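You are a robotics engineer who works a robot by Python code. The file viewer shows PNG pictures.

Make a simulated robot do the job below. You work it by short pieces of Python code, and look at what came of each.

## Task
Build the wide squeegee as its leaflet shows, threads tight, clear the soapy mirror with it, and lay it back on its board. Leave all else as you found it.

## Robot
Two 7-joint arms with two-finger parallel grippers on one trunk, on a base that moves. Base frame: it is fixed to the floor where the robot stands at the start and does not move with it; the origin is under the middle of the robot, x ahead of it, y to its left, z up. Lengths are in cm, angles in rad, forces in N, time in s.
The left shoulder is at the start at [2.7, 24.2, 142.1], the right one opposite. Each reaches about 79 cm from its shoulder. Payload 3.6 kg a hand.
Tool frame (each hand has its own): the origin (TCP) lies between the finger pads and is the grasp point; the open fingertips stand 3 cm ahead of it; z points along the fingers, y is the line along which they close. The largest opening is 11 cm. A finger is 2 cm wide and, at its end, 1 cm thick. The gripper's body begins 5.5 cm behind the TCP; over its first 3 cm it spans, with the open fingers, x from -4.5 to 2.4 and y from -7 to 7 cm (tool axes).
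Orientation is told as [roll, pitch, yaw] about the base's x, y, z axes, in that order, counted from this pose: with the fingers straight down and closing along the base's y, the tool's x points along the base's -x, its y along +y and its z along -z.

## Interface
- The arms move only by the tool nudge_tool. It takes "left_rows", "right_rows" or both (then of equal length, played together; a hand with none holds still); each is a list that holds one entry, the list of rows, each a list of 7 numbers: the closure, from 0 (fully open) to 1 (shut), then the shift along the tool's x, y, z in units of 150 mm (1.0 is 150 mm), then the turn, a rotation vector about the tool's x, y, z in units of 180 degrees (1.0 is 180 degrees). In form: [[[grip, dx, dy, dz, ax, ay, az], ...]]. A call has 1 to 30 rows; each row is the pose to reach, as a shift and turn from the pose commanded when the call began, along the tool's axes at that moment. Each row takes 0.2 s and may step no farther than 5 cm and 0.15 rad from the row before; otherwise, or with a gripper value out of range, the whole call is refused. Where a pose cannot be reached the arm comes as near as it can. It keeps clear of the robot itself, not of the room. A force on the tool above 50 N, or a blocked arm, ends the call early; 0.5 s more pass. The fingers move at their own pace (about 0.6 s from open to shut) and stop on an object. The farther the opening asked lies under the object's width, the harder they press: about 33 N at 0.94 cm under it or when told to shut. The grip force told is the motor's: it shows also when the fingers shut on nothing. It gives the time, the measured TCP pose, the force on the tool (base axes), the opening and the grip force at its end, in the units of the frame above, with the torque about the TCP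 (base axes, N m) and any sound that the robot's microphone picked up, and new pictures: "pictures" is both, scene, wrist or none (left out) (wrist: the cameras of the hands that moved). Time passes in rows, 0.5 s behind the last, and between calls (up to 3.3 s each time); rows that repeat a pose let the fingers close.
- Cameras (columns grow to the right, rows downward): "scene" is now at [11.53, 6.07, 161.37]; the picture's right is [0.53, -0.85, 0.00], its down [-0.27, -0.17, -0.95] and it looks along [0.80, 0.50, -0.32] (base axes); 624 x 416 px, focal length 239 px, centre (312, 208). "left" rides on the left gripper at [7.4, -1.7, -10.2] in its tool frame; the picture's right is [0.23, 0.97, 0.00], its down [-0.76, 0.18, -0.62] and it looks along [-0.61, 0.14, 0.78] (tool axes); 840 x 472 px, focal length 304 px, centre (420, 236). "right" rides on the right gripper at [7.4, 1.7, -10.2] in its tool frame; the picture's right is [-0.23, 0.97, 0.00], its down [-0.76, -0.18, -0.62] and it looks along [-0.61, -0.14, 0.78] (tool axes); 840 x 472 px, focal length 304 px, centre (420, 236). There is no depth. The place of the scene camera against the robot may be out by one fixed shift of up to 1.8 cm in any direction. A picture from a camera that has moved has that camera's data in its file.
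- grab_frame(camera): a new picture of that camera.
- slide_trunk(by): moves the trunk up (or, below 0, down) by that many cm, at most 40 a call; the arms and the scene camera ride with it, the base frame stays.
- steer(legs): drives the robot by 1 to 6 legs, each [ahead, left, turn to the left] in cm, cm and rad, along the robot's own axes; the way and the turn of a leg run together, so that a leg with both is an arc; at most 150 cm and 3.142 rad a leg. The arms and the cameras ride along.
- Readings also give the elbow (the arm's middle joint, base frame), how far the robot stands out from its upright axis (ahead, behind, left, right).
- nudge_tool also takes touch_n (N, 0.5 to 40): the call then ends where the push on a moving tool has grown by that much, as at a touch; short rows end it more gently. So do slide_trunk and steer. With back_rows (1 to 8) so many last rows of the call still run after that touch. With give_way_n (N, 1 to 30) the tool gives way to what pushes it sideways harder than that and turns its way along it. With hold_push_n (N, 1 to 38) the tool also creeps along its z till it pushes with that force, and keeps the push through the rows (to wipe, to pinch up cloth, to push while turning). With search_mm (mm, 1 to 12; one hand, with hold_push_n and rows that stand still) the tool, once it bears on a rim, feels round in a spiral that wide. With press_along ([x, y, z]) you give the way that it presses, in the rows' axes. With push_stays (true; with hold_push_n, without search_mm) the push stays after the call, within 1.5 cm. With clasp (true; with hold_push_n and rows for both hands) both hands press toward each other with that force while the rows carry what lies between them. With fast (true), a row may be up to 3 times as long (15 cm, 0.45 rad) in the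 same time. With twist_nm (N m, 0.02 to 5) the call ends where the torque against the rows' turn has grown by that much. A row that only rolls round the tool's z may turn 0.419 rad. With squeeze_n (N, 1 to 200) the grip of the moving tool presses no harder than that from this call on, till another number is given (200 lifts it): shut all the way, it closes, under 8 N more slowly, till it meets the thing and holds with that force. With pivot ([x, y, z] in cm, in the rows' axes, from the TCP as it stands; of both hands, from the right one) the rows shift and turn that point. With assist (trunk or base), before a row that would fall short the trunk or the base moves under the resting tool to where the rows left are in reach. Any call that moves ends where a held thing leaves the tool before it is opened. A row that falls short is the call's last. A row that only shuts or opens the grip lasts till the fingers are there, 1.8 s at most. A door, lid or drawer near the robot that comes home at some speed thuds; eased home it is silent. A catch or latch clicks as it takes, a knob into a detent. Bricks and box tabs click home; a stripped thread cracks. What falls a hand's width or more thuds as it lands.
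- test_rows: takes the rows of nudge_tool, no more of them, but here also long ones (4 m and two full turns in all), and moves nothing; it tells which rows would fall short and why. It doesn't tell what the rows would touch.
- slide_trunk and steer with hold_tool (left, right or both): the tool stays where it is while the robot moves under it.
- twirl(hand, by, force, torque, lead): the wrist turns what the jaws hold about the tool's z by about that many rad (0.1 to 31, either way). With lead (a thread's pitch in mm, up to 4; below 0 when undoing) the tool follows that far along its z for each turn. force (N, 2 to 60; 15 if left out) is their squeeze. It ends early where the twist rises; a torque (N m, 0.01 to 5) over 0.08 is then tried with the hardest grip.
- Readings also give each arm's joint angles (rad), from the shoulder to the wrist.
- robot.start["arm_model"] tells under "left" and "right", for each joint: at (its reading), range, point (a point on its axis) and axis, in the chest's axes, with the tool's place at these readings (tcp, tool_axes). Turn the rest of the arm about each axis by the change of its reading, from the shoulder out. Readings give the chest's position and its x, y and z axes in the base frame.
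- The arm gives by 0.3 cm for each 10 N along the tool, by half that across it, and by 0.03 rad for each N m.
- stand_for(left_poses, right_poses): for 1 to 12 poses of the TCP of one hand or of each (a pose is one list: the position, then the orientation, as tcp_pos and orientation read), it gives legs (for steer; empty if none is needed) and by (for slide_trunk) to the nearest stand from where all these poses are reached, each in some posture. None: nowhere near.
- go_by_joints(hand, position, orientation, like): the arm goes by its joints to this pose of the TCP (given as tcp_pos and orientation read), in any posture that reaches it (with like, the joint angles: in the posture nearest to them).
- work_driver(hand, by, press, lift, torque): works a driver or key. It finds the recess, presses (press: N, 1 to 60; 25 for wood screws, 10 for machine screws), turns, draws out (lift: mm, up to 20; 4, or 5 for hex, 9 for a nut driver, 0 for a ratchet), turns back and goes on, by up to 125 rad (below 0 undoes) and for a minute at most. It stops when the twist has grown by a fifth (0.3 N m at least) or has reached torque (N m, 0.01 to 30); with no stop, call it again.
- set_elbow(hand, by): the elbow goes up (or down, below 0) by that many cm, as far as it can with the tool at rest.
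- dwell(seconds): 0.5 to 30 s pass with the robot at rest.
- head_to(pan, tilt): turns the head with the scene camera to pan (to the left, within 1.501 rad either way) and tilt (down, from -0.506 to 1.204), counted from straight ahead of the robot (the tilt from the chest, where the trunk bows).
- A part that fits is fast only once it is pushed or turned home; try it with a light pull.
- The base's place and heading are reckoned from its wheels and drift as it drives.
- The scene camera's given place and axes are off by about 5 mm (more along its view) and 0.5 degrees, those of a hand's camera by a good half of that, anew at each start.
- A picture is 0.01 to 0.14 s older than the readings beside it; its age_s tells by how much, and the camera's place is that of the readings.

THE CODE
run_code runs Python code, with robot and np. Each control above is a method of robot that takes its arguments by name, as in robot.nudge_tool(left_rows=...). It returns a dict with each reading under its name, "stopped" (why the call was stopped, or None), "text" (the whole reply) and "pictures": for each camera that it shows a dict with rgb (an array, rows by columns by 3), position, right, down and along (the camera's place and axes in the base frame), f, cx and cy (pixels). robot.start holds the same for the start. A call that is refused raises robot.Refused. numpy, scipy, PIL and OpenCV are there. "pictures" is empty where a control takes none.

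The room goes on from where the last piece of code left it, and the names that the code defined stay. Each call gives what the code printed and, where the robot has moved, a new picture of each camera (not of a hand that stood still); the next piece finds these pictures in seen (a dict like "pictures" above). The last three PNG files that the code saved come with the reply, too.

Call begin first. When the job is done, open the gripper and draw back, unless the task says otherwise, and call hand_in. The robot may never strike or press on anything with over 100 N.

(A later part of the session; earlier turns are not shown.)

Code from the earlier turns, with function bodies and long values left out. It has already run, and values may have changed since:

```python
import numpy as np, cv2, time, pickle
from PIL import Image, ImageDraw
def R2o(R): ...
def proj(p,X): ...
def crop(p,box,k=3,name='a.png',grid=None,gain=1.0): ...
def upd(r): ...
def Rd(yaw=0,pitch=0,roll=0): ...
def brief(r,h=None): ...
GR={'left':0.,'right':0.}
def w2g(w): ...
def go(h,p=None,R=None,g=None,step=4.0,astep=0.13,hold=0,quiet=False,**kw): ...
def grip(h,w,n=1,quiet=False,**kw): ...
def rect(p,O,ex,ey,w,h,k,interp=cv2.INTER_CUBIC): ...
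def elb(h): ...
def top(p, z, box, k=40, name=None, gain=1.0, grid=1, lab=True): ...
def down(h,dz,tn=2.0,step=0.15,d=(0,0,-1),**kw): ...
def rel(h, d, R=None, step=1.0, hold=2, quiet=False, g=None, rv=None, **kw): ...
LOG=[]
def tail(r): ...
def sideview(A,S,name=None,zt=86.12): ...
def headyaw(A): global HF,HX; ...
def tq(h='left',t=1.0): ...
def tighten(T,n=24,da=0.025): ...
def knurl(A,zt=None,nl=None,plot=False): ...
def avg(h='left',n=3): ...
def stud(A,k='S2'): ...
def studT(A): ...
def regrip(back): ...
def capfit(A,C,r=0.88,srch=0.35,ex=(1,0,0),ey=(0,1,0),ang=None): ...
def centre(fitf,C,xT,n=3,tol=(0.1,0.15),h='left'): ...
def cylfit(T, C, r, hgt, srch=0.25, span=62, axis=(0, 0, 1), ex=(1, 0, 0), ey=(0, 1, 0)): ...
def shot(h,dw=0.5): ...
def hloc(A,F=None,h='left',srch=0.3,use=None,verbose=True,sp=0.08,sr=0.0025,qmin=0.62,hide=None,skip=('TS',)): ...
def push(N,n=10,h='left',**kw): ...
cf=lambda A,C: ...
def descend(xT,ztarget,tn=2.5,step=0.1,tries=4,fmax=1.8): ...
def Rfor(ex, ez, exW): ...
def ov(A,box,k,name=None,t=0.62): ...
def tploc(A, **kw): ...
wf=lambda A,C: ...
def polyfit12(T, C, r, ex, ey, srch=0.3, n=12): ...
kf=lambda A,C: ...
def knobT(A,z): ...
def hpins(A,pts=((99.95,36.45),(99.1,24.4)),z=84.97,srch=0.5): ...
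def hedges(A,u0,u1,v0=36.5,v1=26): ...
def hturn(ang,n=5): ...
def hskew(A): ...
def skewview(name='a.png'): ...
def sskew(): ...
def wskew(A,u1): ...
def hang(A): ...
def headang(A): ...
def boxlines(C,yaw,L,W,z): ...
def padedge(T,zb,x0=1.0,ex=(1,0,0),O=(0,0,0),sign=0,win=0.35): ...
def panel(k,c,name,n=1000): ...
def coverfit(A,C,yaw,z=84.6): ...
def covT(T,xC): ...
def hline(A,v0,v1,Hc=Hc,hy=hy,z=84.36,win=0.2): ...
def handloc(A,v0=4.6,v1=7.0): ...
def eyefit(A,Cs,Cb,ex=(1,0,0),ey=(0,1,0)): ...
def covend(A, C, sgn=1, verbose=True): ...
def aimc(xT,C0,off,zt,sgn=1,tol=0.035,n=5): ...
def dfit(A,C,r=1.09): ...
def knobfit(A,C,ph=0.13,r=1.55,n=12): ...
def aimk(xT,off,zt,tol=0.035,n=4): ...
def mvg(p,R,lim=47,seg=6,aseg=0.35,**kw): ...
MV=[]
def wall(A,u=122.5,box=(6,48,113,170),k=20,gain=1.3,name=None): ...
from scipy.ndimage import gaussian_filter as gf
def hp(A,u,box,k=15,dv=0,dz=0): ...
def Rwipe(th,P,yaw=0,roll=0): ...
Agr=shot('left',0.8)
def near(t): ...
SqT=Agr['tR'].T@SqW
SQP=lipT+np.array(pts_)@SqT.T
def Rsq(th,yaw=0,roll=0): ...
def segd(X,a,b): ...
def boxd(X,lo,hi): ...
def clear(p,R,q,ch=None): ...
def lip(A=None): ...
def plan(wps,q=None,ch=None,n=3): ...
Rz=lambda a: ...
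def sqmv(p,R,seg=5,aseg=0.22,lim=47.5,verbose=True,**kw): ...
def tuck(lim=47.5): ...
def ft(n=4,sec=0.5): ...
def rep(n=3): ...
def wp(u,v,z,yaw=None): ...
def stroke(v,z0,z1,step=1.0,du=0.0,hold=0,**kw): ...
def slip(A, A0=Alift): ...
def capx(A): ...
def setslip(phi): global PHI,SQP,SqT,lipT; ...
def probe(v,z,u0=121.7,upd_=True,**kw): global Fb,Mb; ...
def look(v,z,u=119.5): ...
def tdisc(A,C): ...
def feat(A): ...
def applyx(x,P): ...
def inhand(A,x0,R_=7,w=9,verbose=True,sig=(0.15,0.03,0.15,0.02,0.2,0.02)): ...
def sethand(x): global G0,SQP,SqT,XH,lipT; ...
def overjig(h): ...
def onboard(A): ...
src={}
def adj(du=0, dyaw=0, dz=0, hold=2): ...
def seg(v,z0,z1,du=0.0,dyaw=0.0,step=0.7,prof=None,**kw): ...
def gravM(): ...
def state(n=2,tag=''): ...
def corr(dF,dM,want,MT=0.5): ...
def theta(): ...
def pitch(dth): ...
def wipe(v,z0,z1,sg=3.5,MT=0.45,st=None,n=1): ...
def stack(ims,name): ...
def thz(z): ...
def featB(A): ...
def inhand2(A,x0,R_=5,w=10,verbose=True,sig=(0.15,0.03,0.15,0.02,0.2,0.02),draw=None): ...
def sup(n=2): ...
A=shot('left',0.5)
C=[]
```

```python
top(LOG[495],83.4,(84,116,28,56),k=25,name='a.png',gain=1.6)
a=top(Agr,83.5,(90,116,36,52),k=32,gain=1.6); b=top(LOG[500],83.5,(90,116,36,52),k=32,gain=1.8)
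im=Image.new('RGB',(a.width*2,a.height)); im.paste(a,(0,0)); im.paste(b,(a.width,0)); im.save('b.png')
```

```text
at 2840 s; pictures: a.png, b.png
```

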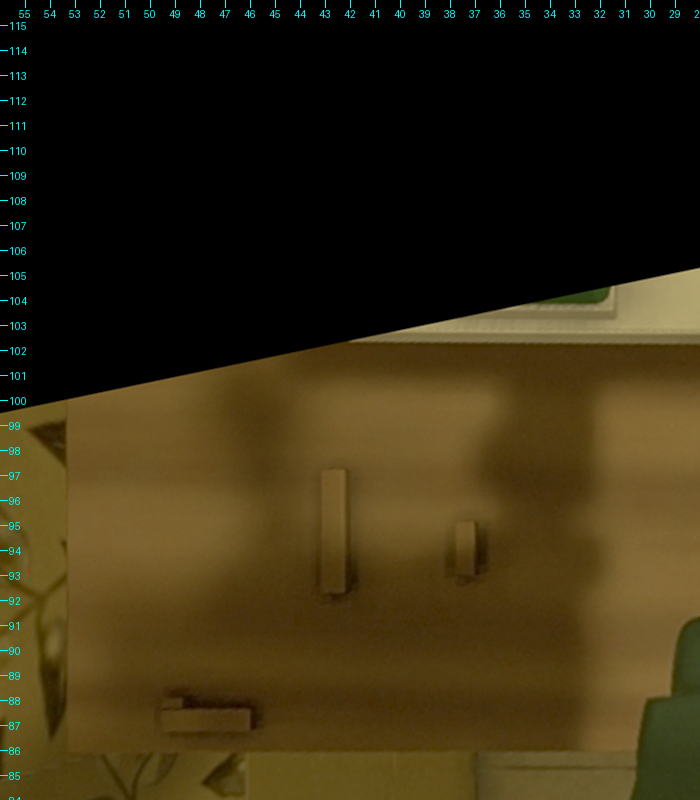

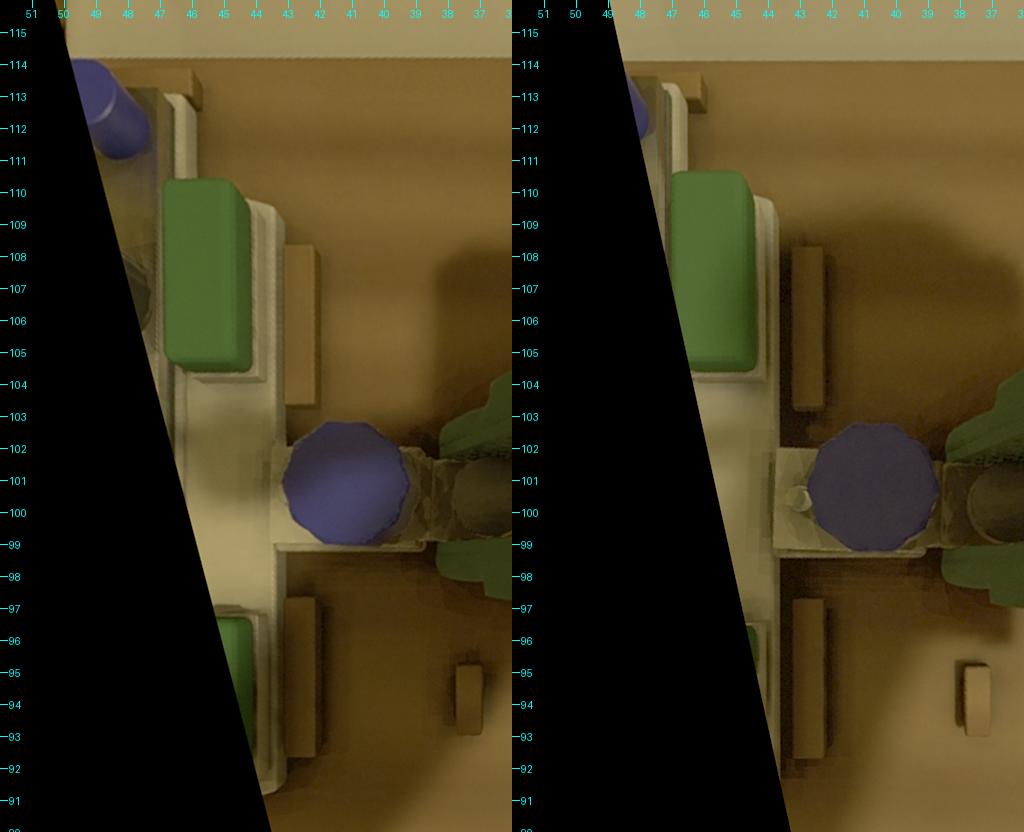

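```python
L=lip(); r=rel('left',(100.25-L[0],50.70-L[1],0),step=0.1,hold=3,quiet=True); print(lip())
Fb,Mb=ft(2)
r=down('left',1.3,tn=2.5,step=0.08); dF,dM=sup(3)
A=shot('left',0.5); print(lip(A),(A['tR']@SqT).round(3))
a=top(Agr,83.5,(90,116,36,52),k=32,gain=1.6); b=top(A,83.5,(90,116,36,52),k=32,gain=1.8)
im=Image.new('RGB',(a.width*2,a.height)); im.paste(a,(0,0)); im.paste(b,(a.width,0)); im.save('b.png')
```

```text
[100.117  50.738  83.923]
t=2846.0 stop=stopped in row 15 (left hand): the force on the tool changed by as much as was asked; the commanded pose now lies on the row's line, as far along as the tool got
  left: p=[100.18  35.97  86.11] o=[ 0.004  0.378 -1.604] F=[ 0.2 -0.2 -2.3] M=[-0.1  -0.01 -0.03] w=2.28 ff=32.3 el=[ 73.  35. 112.]
lip [100.31  50.54  83.04] dF [-0.38  0.57  1.5 ] dM [ 0.118  0.019 -0.063] support at du -1.3 dv 7.9
[100.231  50.577  82.981] [[ 1.    -0.009 -0.002]
 [ 0.009  1.     0.005]
 [ 0.002 -0.005  1.   ]]
at 2848 s; pictures: scene, left, b.png
```

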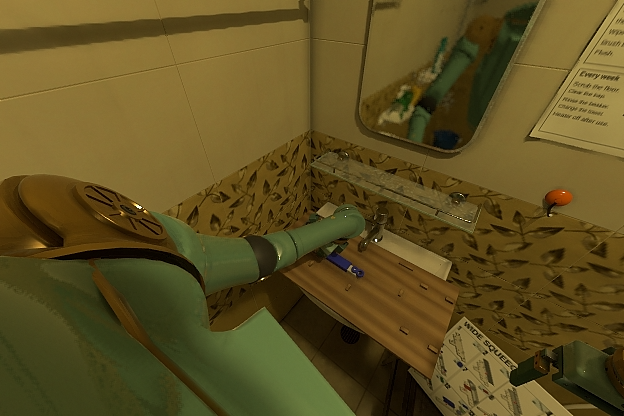

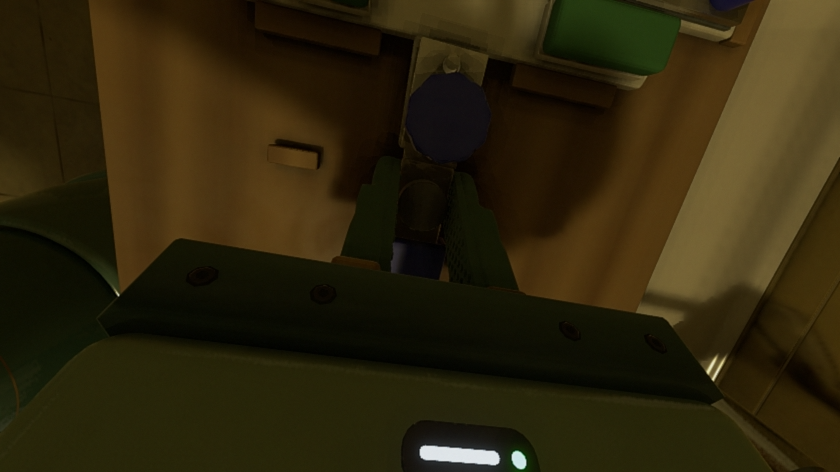

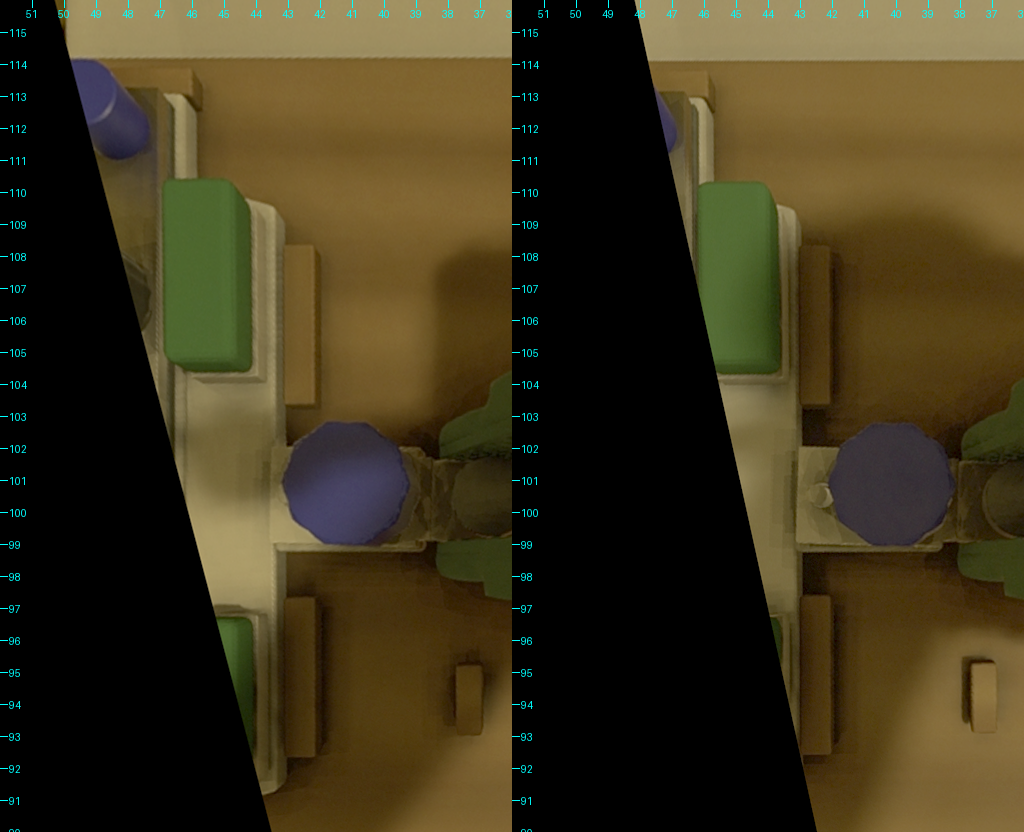

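```python
r=grip('left',3.9,n=4)
r=rel('left',(0,0,3),step=0.5,hold=1)
r=go('left',np.array([100.2,38,99]),Rd(-np.pi/2,np.radians(20)),step=1.5,g=w2g(8),hold=2)
A=shot('left',0.5); crop(A,(0,0,840,330),1.6,name='a.png',gain=1.5)
for a in MV: print(a['tp'].round(1),R2o(a['tR']),a['position'].round(1),a['along'].round(2),a['w'])
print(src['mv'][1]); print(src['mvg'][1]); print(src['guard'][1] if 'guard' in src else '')
```

```text
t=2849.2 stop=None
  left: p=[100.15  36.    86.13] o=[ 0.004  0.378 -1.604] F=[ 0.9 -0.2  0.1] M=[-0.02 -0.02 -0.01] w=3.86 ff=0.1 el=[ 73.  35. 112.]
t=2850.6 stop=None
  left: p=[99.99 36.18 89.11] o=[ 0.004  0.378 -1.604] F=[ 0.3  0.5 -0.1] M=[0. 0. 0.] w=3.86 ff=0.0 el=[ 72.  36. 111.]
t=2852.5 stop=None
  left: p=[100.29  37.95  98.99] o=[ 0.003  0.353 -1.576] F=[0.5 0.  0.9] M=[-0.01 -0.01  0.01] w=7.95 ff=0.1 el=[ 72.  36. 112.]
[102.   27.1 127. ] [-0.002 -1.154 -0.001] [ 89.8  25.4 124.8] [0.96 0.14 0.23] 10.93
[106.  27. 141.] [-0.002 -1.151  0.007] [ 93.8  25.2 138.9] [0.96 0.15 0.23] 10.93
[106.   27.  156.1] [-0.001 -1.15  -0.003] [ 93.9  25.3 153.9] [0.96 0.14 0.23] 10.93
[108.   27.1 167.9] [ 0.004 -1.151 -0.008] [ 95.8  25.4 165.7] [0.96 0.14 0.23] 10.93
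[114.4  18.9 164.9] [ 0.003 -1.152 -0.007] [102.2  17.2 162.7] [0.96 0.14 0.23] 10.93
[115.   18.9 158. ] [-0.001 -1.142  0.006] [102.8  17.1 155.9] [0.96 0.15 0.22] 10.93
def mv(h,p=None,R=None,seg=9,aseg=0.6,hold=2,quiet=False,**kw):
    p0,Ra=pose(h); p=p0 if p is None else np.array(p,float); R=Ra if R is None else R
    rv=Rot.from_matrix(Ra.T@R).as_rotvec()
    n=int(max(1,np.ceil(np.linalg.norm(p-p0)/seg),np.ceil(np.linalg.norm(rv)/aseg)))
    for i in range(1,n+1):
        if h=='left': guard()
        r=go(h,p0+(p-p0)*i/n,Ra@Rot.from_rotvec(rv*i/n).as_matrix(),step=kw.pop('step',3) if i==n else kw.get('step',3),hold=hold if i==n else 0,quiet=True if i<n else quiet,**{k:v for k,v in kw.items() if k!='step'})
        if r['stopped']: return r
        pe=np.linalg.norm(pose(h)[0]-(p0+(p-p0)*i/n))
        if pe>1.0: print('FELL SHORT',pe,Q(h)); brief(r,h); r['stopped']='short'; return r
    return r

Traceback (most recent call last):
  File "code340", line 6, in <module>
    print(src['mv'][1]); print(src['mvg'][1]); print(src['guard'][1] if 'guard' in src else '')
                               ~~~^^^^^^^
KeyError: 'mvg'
at 2853 s; pictures: scene, left, a.png
```

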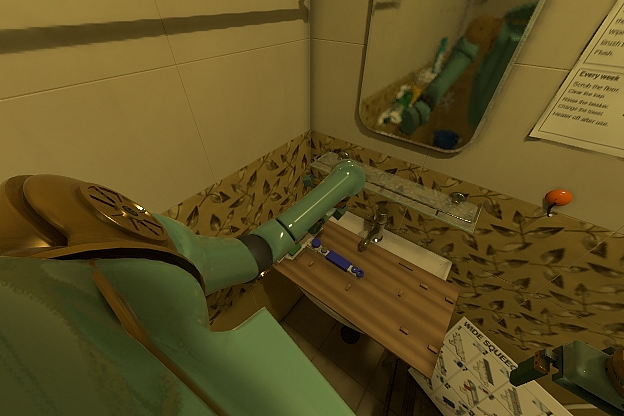

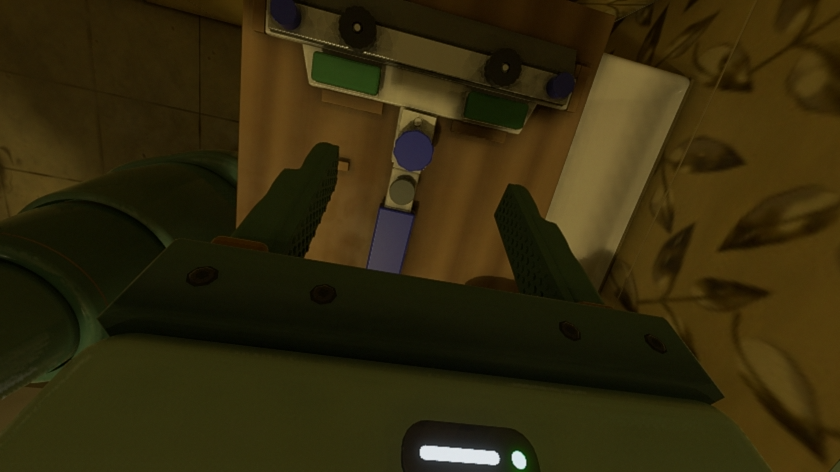

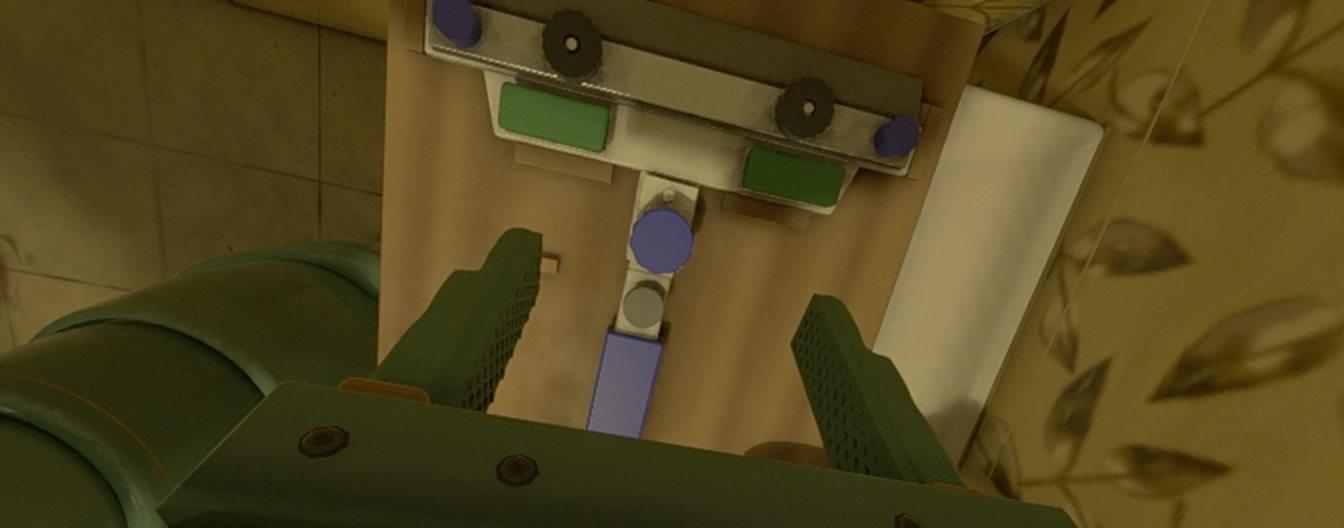

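```python
sethand([0]*6); SQP_sq=SQP.copy()
HP=np.array([[a,b,c] for a in(-4.5,2.4) for b in(-7,7) for c in(-8.5,-5.5)]+[[a,b,3] for a in(-1,1) for b in(-6.5,6.5)]+[[9.5,-1.7+b,-10.2] for b in(-2,2)],float)
SQP=HP
def Rv(up,yaw=0): return Rz(yaw)@np.c_[[-np.sin(up),0,np.cos(up)],[0,-1.,0],[np.cos(up),0,np.sin(up)]]
print(Rv(0).round(2),Rsq(0.61).round(2))
r=rel('left',(-2,-3,3),step=1.5,hold=0,quiet=True)
r=upd(robot.slide_trunk(by=5,hold_tool='left')); brief(r,'left')
UP=[([94,30,105],Rz(-0.8)@Rd(-np.pi/2,0.5)),([94,27,110],Rv(-0.8)),([100,28,120],Rv(-0.3)),([104,30,126],Rv(0.2)),([104,38,126],Rv(0.2)),([104,38,140],Rv(0.3)),([104,36,152],Rv(0.3)),([104,22,152],Rv(0.3))]
plan(UP,n=1)
```

```text
[[ 0.  0.  1.]
 [ 0. -1.  0.]
 [ 1.  0.  0.]] [[ 0.   -0.02  1.  ]
 [-0.03 -1.   -0.02]
 [ 1.   -0.03 -0.  ]]
t=2855.8 stop=None
  left: p=[ 98.37  35.11 102.07] o=[-0.004  0.345 -1.574] F=[0.4 1.  0.3] M=[-0.02 -0.02  0.01] w=7.95 ff=0.0 el=[ 70.  35. 115.]
[ 94.  30. 105.] 0.0 [ 0.3  0.6 -0.4  2.   0.9 -2.3 -0.9] {'fore': 4.3, 'upper': 15.6, 'shelf': 12.9, 'tap': 14.3, 'wallL': 25.4, 'glass': 22.8, 'board': 19.0, 'bar': 37.7, 'elbv': 41.5, 'elbz': 115.4}
[ 94.  27. 110.] 0.0 [ 0.2  1.  -0.7  2.2  0.6 -1.5 -1.6] {'fore': 7.3, 'upper': 21.7, 'shelf': 16.0, 'tap': 21.2, 'wallL': 27.7, 'glass': 26.1, 'board': 24.3, 'bar': 35.8, 'elbv': 51.1, 'elbz': 123.0}
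[100.  28. 120.] 0.0 [ 0.3  1.  -0.6  2.2  0.1 -1.3 -1.5] {'fore': 7.3, 'upper': 24.3, 'shelf': 14.0, 'tap': 25.8, 'wallL': 26.7, 'glass': 19.8, 'board': 34.4, 'bar': 29.3, 'elbv': 51.5, 'elbz': 123.7}
[104.  30. 126.] 0.0 [ 0.2  0.9 -0.5  2.  -0.6 -1.  -1.2] {'fore': 7.3, 'upper': 26.0, 'shelf': 17.8, 'tap': 28.9, 'wallL': 24.7, 'glass': 15.8, 'board': 37.0, 'bar': 27.1, 'elbv': 50.2, 'elbz': 121.8}
[104.  38. 126.] 0.0 [ 0.1  1.1 -0.4  2.  -0.7 -0.9 -1. ] {'fore': 7.3, 'upper': 26.3, 'shelf': 17.8, 'tap': 29.2, 'wallL': 16.7, 'glass': 15.8, 'board': 37.0, 'bar': 21.7, 'elbv': 54.4, 'elbz': 126.4}
[104.  38. 140.] 0.0 [ 0.2  1.3 -0.3  2.2 -0.4 -0.9 -1.2] {'fore': 7.3, 'upper': 26.7, 'shelf': 28.5, 'tap': 41.6, 'wallL': 16.7, 'glass': 15.8, 'board': 50.3, 'bar': 13.3, 'elbv': 56.3, 'elbz': 132.0}
[104.  36. 152.] 0.0 [ 0.7  1.2 -0.4  2.2  0.2 -1.  -1.6] {'fore': 7.3, 'upper': 27.1, 'shelf': 39.6, 'tap': 52.8, 'wallL': 18.7, 'glass': 15.8, 'board': 62.3, 'bar': 10.7, 'elbv': 55.3, 'elbz': 134.6}
[104.  22. 152.] 0.0 [ 1.   0.7 -0.6  2.2  0.2 -1.5 -1.8] {'fore': 7.3, 'upper': 22.4, 'shelf': 39.6, 'tap': 52.8, 'wallL': 32.7, 'glass': 15.8, 'board': 62.3, 'bar': 24.7, 'elbv': 44.0, 'elbz': 129.1}
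at 2856 s; pictures: scene, right, left
```

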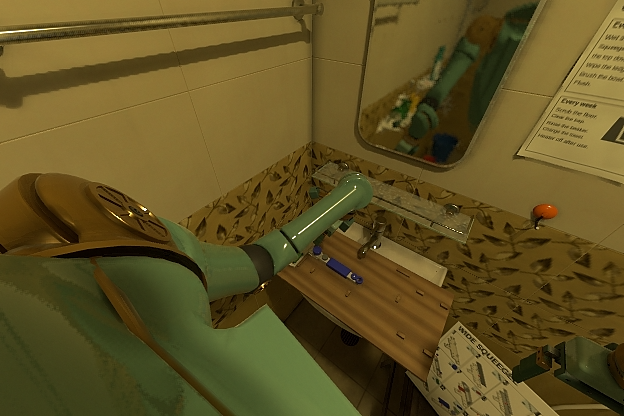

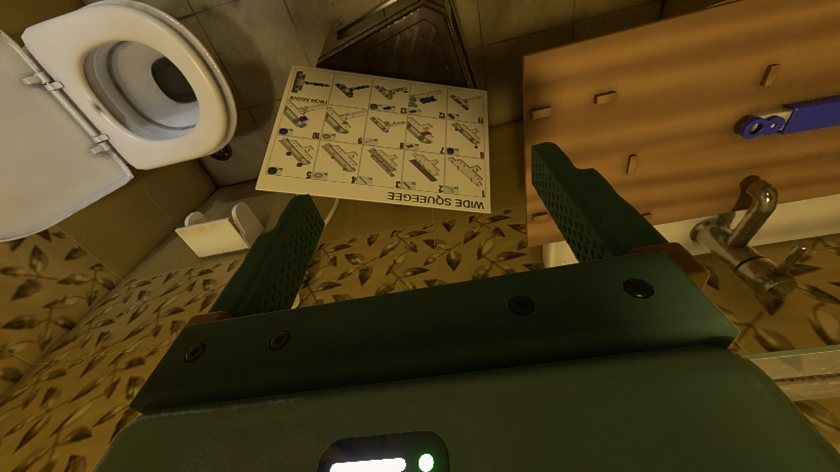

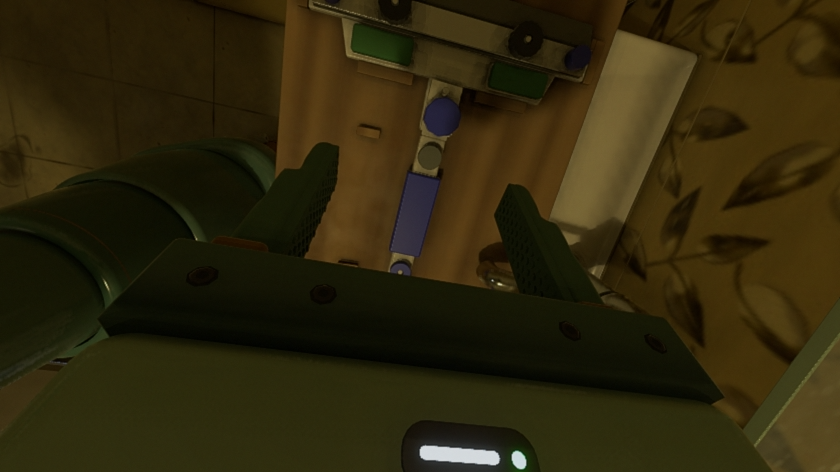

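```python
GR['left']=w2g(10.9)
INS=[]
UP=[([95,30,105],Rz(-0.8)@Rd(-np.pi/2,0.5)),([96,27,110],Rv(-0.8)),([103,28,120],Rv(-0.3)),([108,30,126],Rv(0.15))]
ok=True
for p,R in UP:
    ok=ok and sqmv(p,R,lim=50,seg=6,verbose=False); print(elb('left').round())
r=upd(robot.head_to(pan=.47,tilt=.3))
for p,R in [([108,37,122],Rv(0.15)),([108,37,136],Rv(0.2)),([108,36,151],Rv(0.2))]:
    ok=ok and sqmv(p,R,lim=48,seg=7,verbose=True); print(elb('left').round())
    if ok: INS.append(shot('left',0.6))
stack([wall(INS[2],122.95,(9,44,146,165),k=26),wall(INS[1],122.95,(9,44,131,150),k=26),wall(INS[0],122.95,(9,44,117,135),k=26)],'a.png')
```

```text
[ 66.  42. 116.]
[ 65.  50. 122.]
[ 67.  51. 123.]
[ 67.  49. 122.]
   elbow [ 67.  49. 122.] -> [ 66.  46. 119.] 
[108.  37. 122.] [ 0.1   0.74 -0.2   1.78 -0.83 -0.52 -1.35] {'fore': 7.5, 'upper': 30.1, 'shelf': 12.6, 'tap': 24.2, 'wallL': 17.8, 'glass': 11.8, 'board': 33.4, 'bar': 25.1, 'elbv': 47.4, 'elbz': 118.4} [-0.1  0.3 -0.2]
[ 62.  47. 118.]
[107.9  37.  136.2] [ 0.29  1.02 -0.25  2.   -0.26 -0.75 -1.55] {'fore': 7.4, 'upper': 29.7, 'shelf': 24.0, 'tap': 37.3, 'wallL': 17.6, 'glass': 11.9, 'board': 47.1, 'bar': 15.3, 'elbv': 52.5, 'elbz': 125.8} [-0.6 -1.4  0.3]
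[ 65.  53. 126.]
   elbow [ 65.  53. 126.] -> [ 65.  51. 123.] 
   elbow [ 67.  52. 126.] -> [ 67.  50. 123.] 
   elbow [ 67.  50. 123.] -> [ 68.  47. 121.] 
[107.9  36.1 150.9] [ 0.67  0.82 -0.07  2.05  0.48 -1.06 -2.24] {'fore': 7.2, 'upper': 26.8, 'shelf': 37.9, 'tap': 51.6, 'wallL': 18.5, 'glass': 11.9, 'board': 61.9, 'bar': 10.5, 'elbv': 47.6, 'elbz': 126.3} [ 0.4 -0.   0.1]
[ 73.  47. 126.]
at 2887 s; pictures: scene, left, a.png
```

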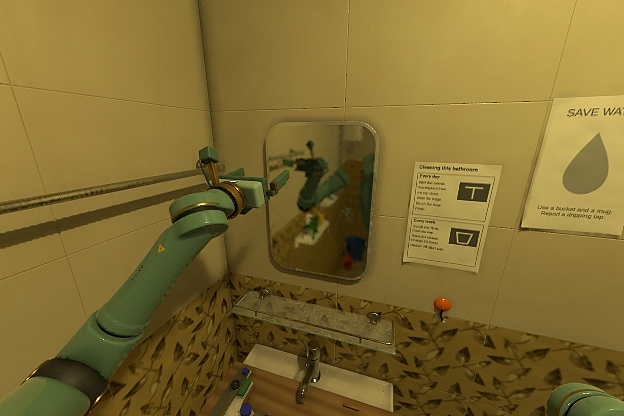

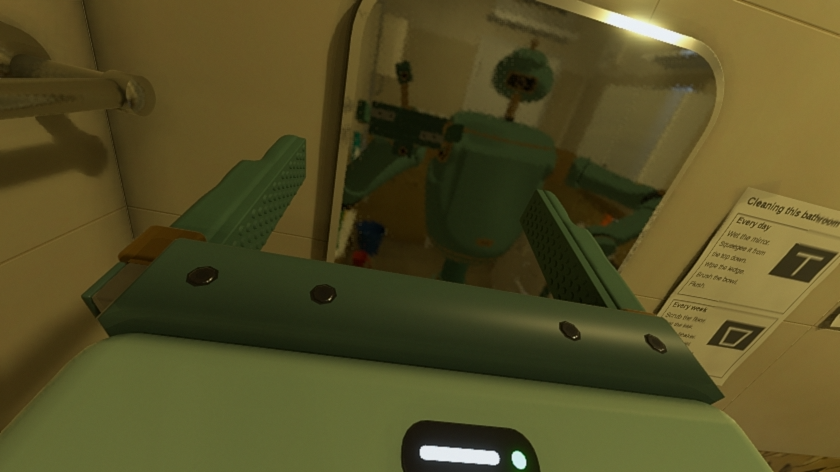

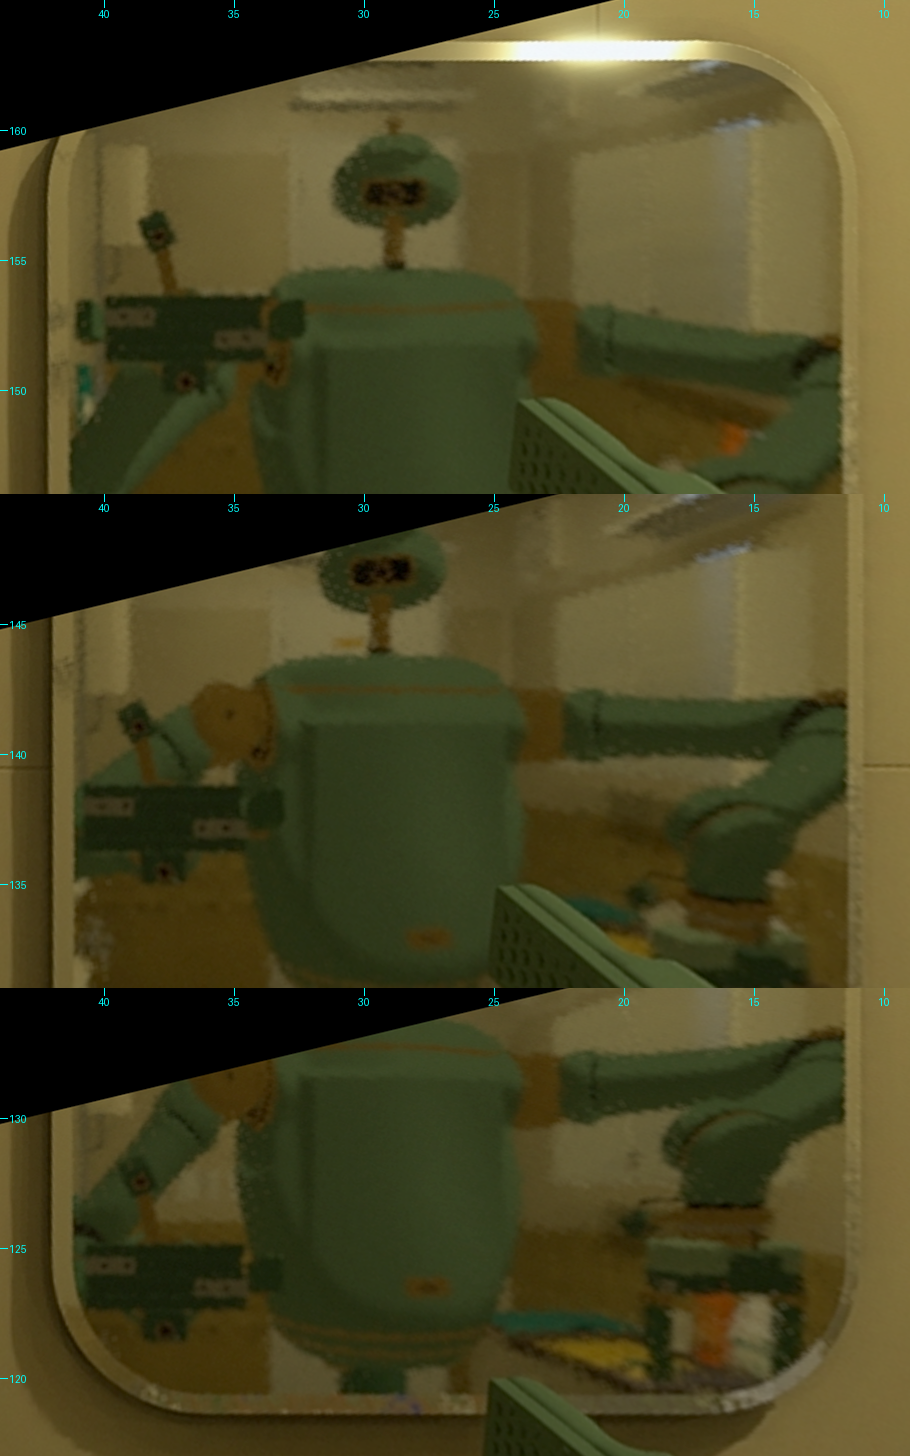

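```python
ok=True; IN2=[]
for p,R in [([109,34,163],Rv(0.1)),([109,22,166],Rv(0.0)),([109,20,153],Rv(0.1)),([109,20,139],Rv(0.1)),([108,20,126],Rv(0.1))]:
    ok=ok and sqmv(p,R,lim=48,seg=7,verbose=True); print(elb('left').round())
    if ok: IN2.append(shot('left',0.6))
stack([wall(IN2[0],122.95,(9,44,152,165),k=30,gain=1.5),wall(IN2[1],122.95,(9,44,152,165),k=30,gain=1.5),wall(MV[3],122.95,(9,44,152,165),k=30,gain=1.5)],'a.png')
stack([wall(IN2[2],122.95,(9,44,143,160),k=27,gain=1.5),wall(IN2[3],122.95,(9,44,130,147),k=27,gain=1.5),wall(IN2[4],122.95,(9,44,117,134),k=27,gain=1.5)],'b.png')
```

```text
[108.9  34.  163.1] [ 1.24  0.74 -0.27  1.84  0.8  -1.45 -2.27] {'fore': 7.4, 'upper': 23.7, 'shelf': 50.2, 'tap': 64.0, 'wallL': 20.7, 'glass': 10.9, 'board': 74.8, 'bar': 13.8, 'elbv': 44.6, 'elbz': 135.9} [ 0.4 -0.3  0.4]
[ 80.  44. 136.]
[109.2  21.8 166. ] [ 1.46  0.41 -0.44  1.73  0.74 -1.81 -2.09] {'fore': 7.0, 'upper': 20.4, 'shelf': 53.7, 'tap': 67.5, 'wallL': 32.9, 'glass': 10.8, 'board': 78.6, 'bar': 26.6, 'elbv': 34.6, 'elbz': 140.5} [ 0.4 -0.5 -0.2]
[ 85.  35. 141.]
[109.   19.9 153. ] [ 1.09  0.53 -0.55  1.99  0.42 -1.57 -1.94] {'fore': 7.5, 'upper': 21.7, 'shelf': 40.4, 'tap': 54.1, 'wallL': 34.9, 'glass': 10.9, 'board': 64.8, 'bar': 27.0, 'elbv': 38.2, 'elbz': 130.5} [-0.3  0.7  0.6]
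[ 82.  38. 130.]
[108.9  20.1 139.1] [ 0.74  0.62 -0.63  2.03  0.02 -1.3  -1.77] {'fore': 7.4, 'upper': 24.1, 'shelf': 26.9, 'tap': 40.3, 'wallL': 34.6, 'glass': 10.9, 'board': 50.8, 'bar': 28.8, 'elbv': 41.4, 'elbz': 123.5} [-0.7 -0.5 -0.7]
[ 76.  42. 123.]
[107.9  20.1 125.9] [ 0.49  0.62 -0.71  1.91 -0.42 -1.11 -1.5 ] {'fore': 7.4, 'upper': 26.3, 'shelf': 15.8, 'tap': 27.9, 'wallL': 34.6, 'glass': 11.9, 'board': 37.7, 'bar': 34.5, 'elbv': 42.1, 'elbz': 119.1} [-0.  -0.1 -0.2]
[ 71.  42. 119.]
at 2905 s; pictures: scene, left, a.png, b.png
```

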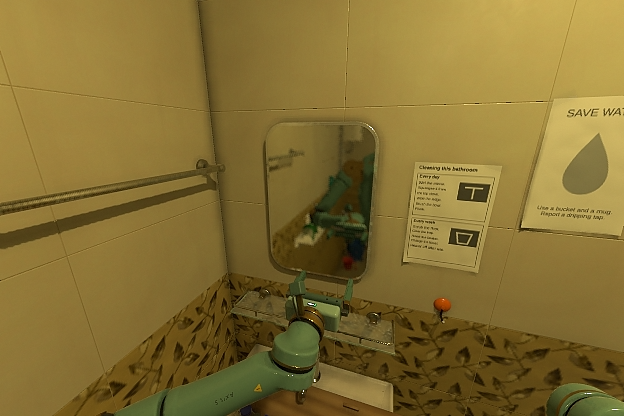

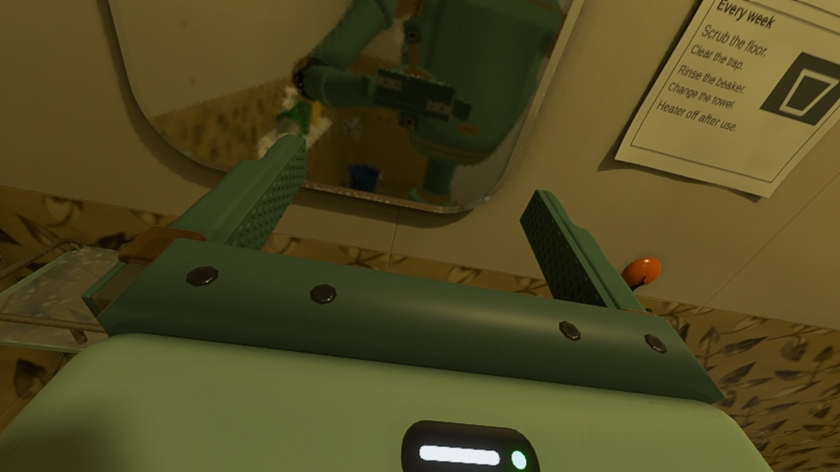

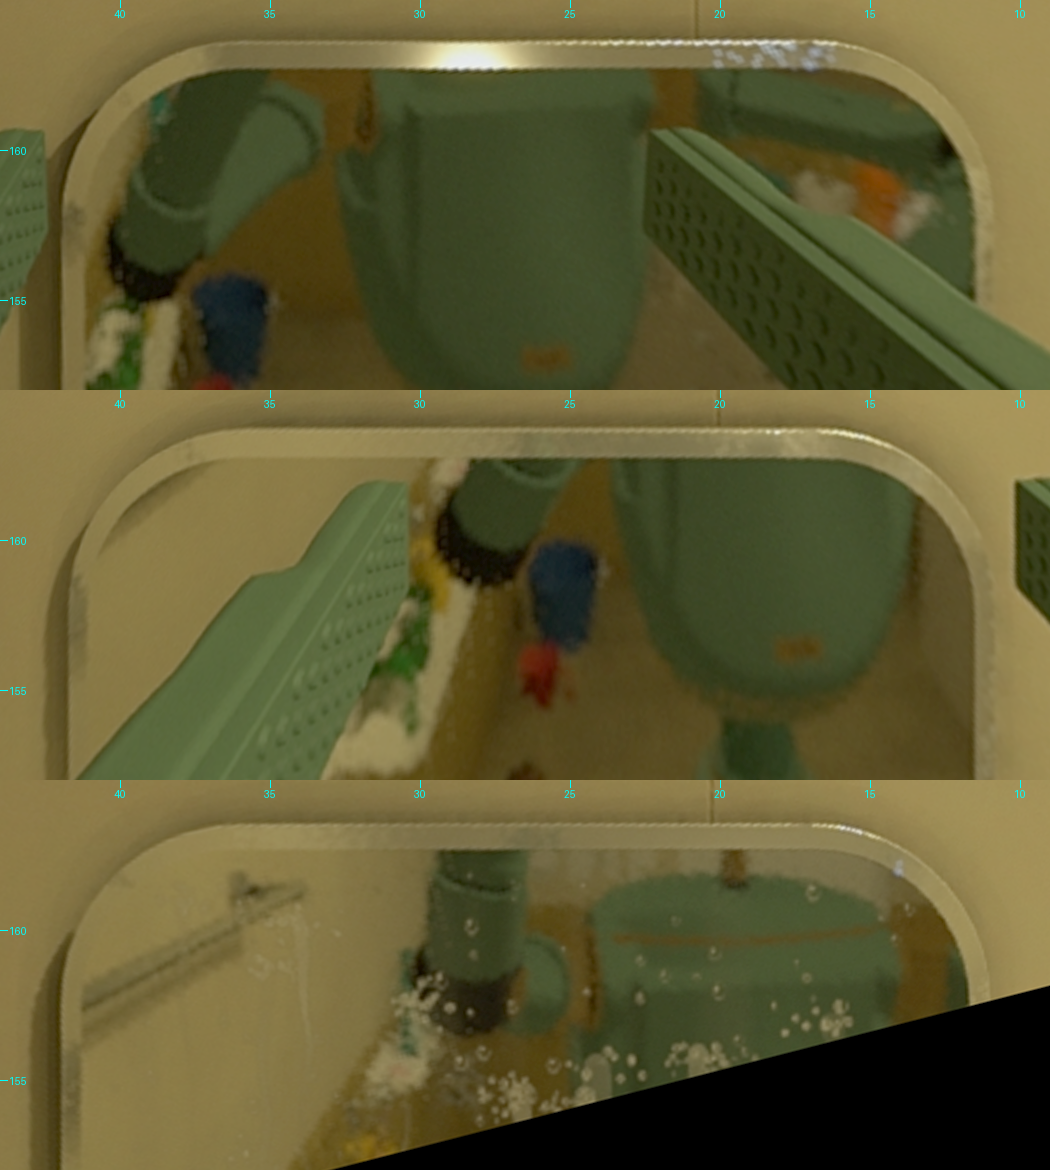

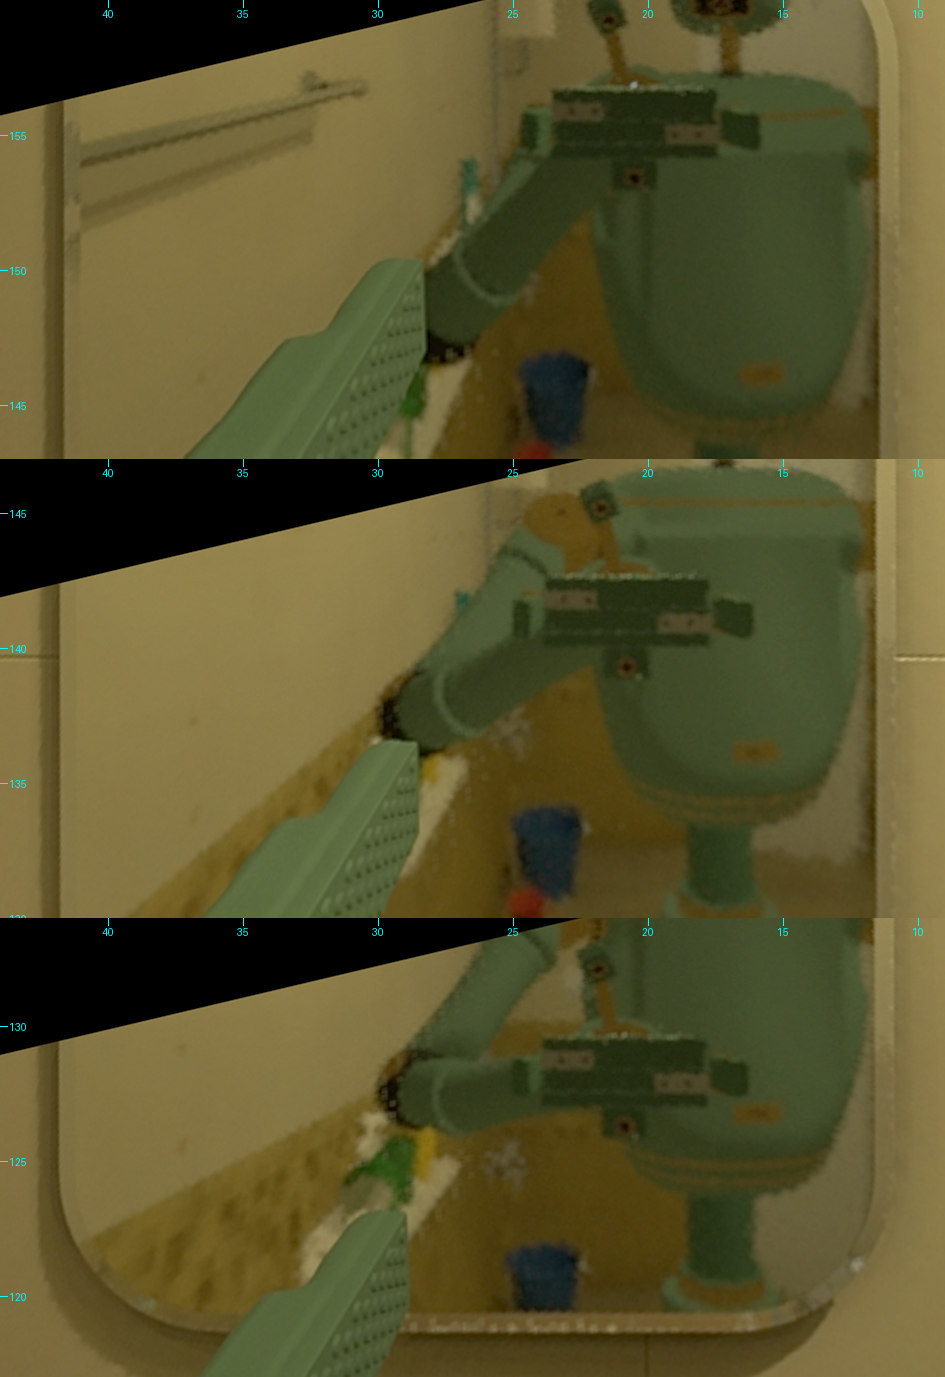

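```python
def hp(A,box,k=24,g=7):
    v0,v1,z0,z1=box; a=rect(A,(122.95,v1,z1),(0,-1,0),(0,0,-1),v1-v0,z1-z0,k).astype(float)
    l=gf(a.mean(-1),1.5); from scipy.ndimage import median_filter as mf
    d=l-mf(l,size=25); return Image.fromarray(np.clip(100+g*d,0,255).astype(np.uint8)).convert('RGB')
def pair(a,b):
    im=Image.new('RGB',(a.width+b.width,a.height)); im.paste(a,(0,0)); im.paste(b,(a.width,0)); return im
stack([pair(hp(IN2[0],(11,42,152,163),20),hp(MV[3],(11,42,152,163),20)),pair(hp(INS[2],(11,42,143,154),20),hp(MV[2],(11,42,143,154),20)),pair(hp(INS[1],(11,42,131,144),20),hp(MV[1],(11,42,128,141),20)),pair(hp(INS[0],(11,42,119,132),20),hp(MV[0],(11,42,119,132),20))],'a.png')
```

```text
at 2905 s; pictures: a.png
```

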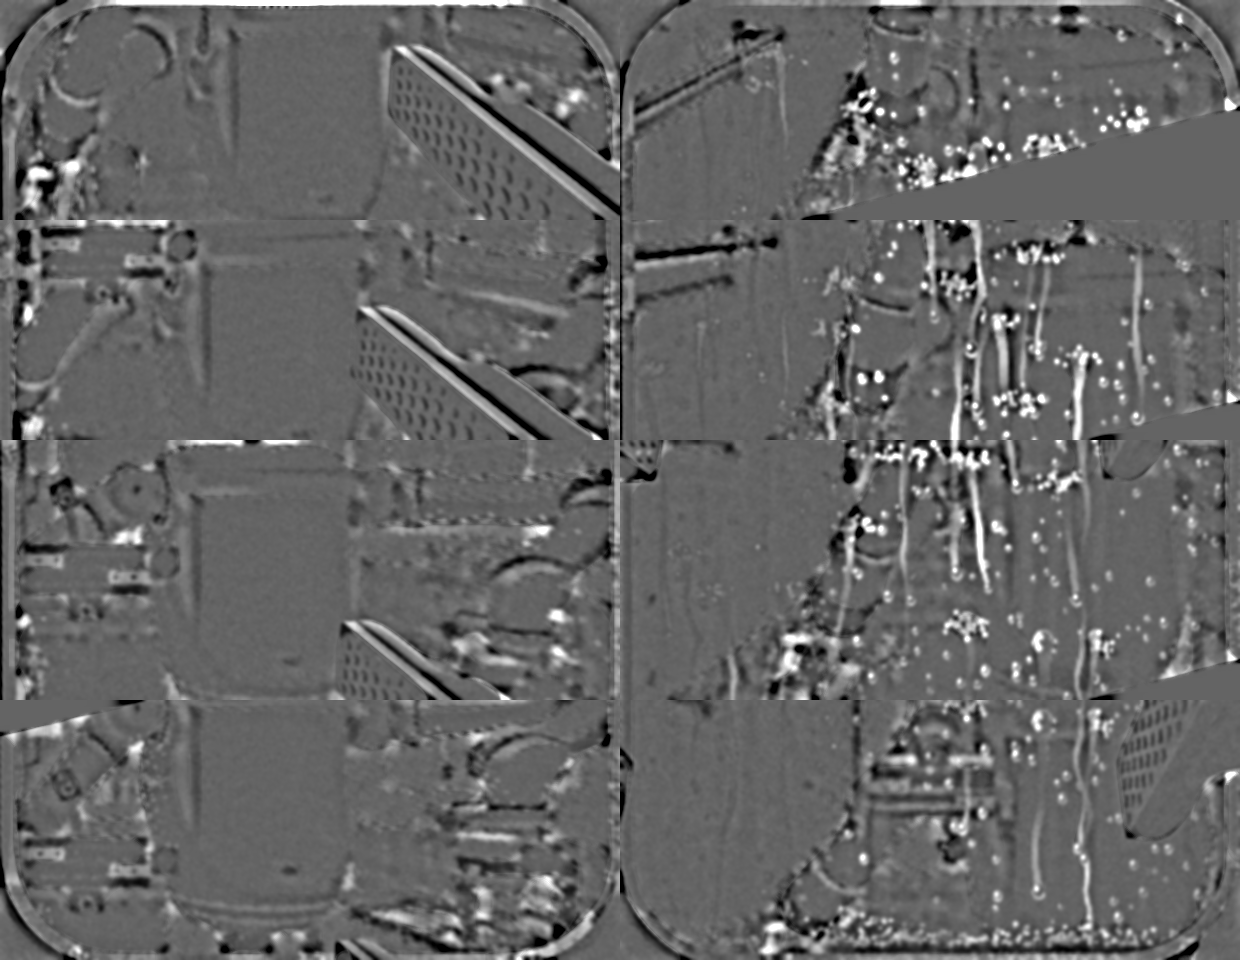

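```python
stack([pair(hp(IN2[1],(11,42,152,163),20),hp(MV[3],(11,42,152,163),20)),pair(hp(IN2[2],(11,42,145,158),20),hp(MV[2],(11,42,145,158),20)),pair(hp(IN2[3],(11,42,131,144),20),hp(MV[1],(11,42,131,144),20)),pair(hp(IN2[4],(11,42,119,132),20),hp(MV[0],(11,42,119,132),20))],'a.png')
```

```text
at 2905 s; pictures: a.png
```

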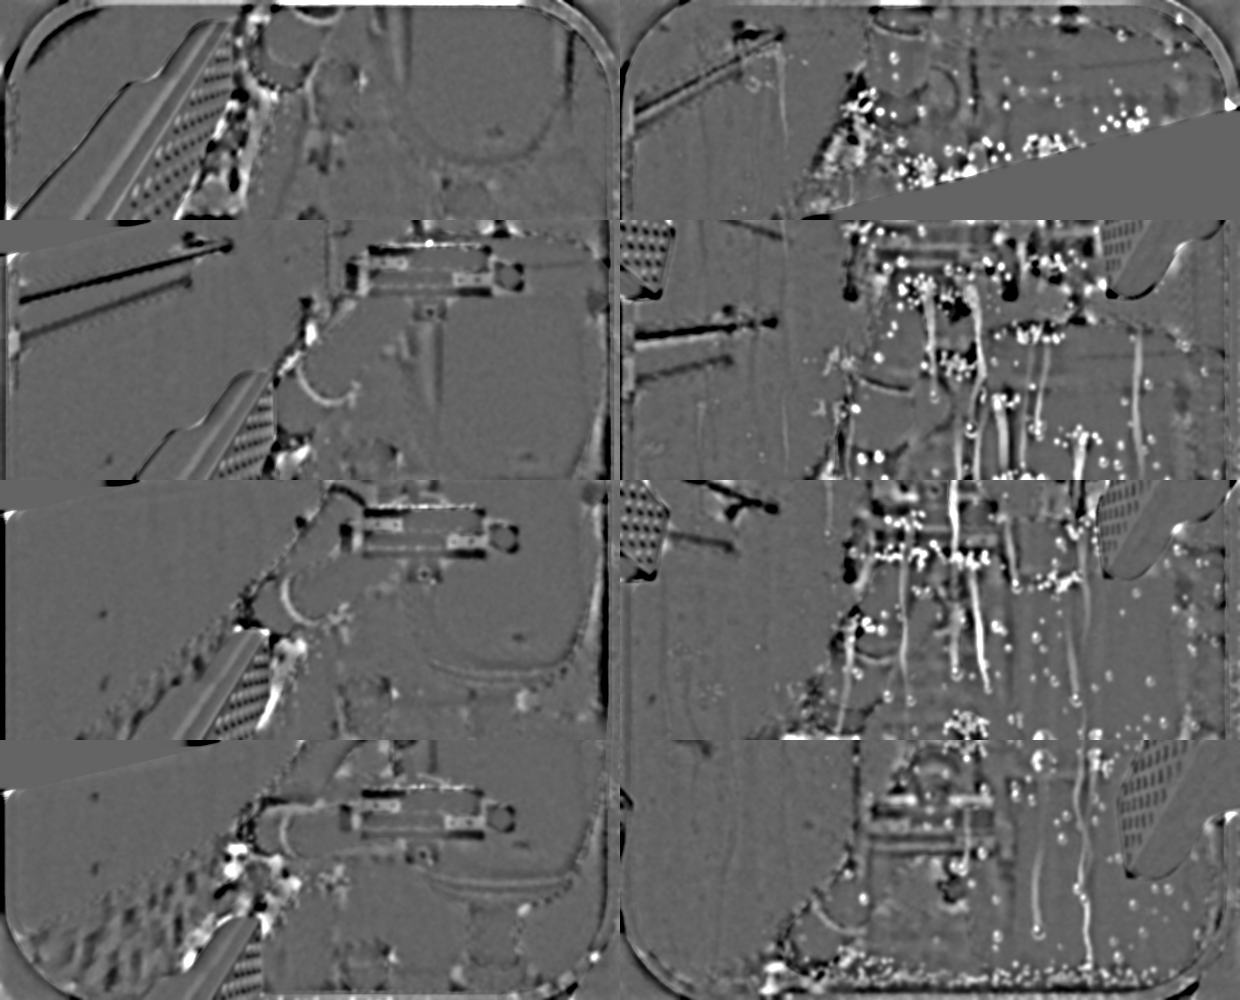

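```python
ok=True
for p,R in [([103,26,120],Rv(-0.3)),([97,27,110],Rv(-0.8)),([96,30,105],Rz(-0.8)@Rd(-np.pi/2,0.5)),([99,36,101],Rd(-np.pi/2,0.35))]:
    ok=ok and sqmv(p,R,lim=50,seg=6,verbose=True); print(elb('left').round())
r=upd(robot.head_to(pan=.8,tilt=.75))
B1=shot('left',0.6); top(B1,84.5,(85,116,18,54),k=28,name='a.png',gain=1.7)
print(src['knobfit'][1])
print([(i,a['t'],a['tp'].round().tolist()) for i,a in enumerate(LOG) if 1500<a['t']<2250 and abs(a['tp'][1]-40)<3 and abs(a['tp'][0]-100)<3][:60])
```

```text
[103.   26.  120.1] [ 0.34  0.85 -0.61  2.13  0.15 -1.28 -1.63] {'fore': 7.5, 'upper': 24.5, 'shelf': 12.0, 'tap': 25.3, 'wallL': 28.7, 'glass': 16.8, 'board': 34.5, 'bar': 30.8, 'elbv': 48.4, 'elbz': 121.7} [0.2 0.9 0. ]
[ 67.  48. 122.]
[ 96.9  27.1 110.2] [ 0.27  0.89 -0.62  2.13  0.66 -1.51 -1.67] {'fore': 7.3, 'upper': 22.0, 'shelf': 13.1, 'tap': 19.4, 'wallL': 27.6, 'glass': 23.2, 'board': 24.4, 'bar': 35.6, 'elbv': 49.5, 'elbz': 121.9} [ 0.1 -0.7  0.1]
[ 66.  49. 122.]
[ 95.7  30.1 105. ] [ 0.29  0.52 -0.43  1.88  0.9  -2.22 -1.01] {'fore': 4.5, 'upper': 15.8, 'shelf': 11.2, 'tap': 12.9, 'wallL': 25.4, 'glass': 21.0, 'board': 19.0, 'bar': 37.6, 'elbv': 40.6, 'elbz': 115.7} [-0.3 -0.2 -0.6]
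[ 66.  41. 116.]
[ 99.   35.9 101.1] [ 0.45  0.34 -0.16  1.39  0.89 -2.33 -0.56] {'fore': 3.7, 'upper': 15.5, 'shelf': 6.8, 'tap': 11.8, 'wallL': 20.3, 'glass': 16.9, 'board': 15.1, 'bar': 39.1, 'elbv': 35.2, 'elbz': 115.9} [ 0.9 -0.4  0.4]
[ 71.  35. 116.]
Traceback (most recent call last):
  File "code346", line 6, in <module>
    print(src['knobfit'][1])
          ~~~^^^^^^^^^^^
KeyError: 'knobfit'
at 2922 s; pictures: scene, left, a.png
```

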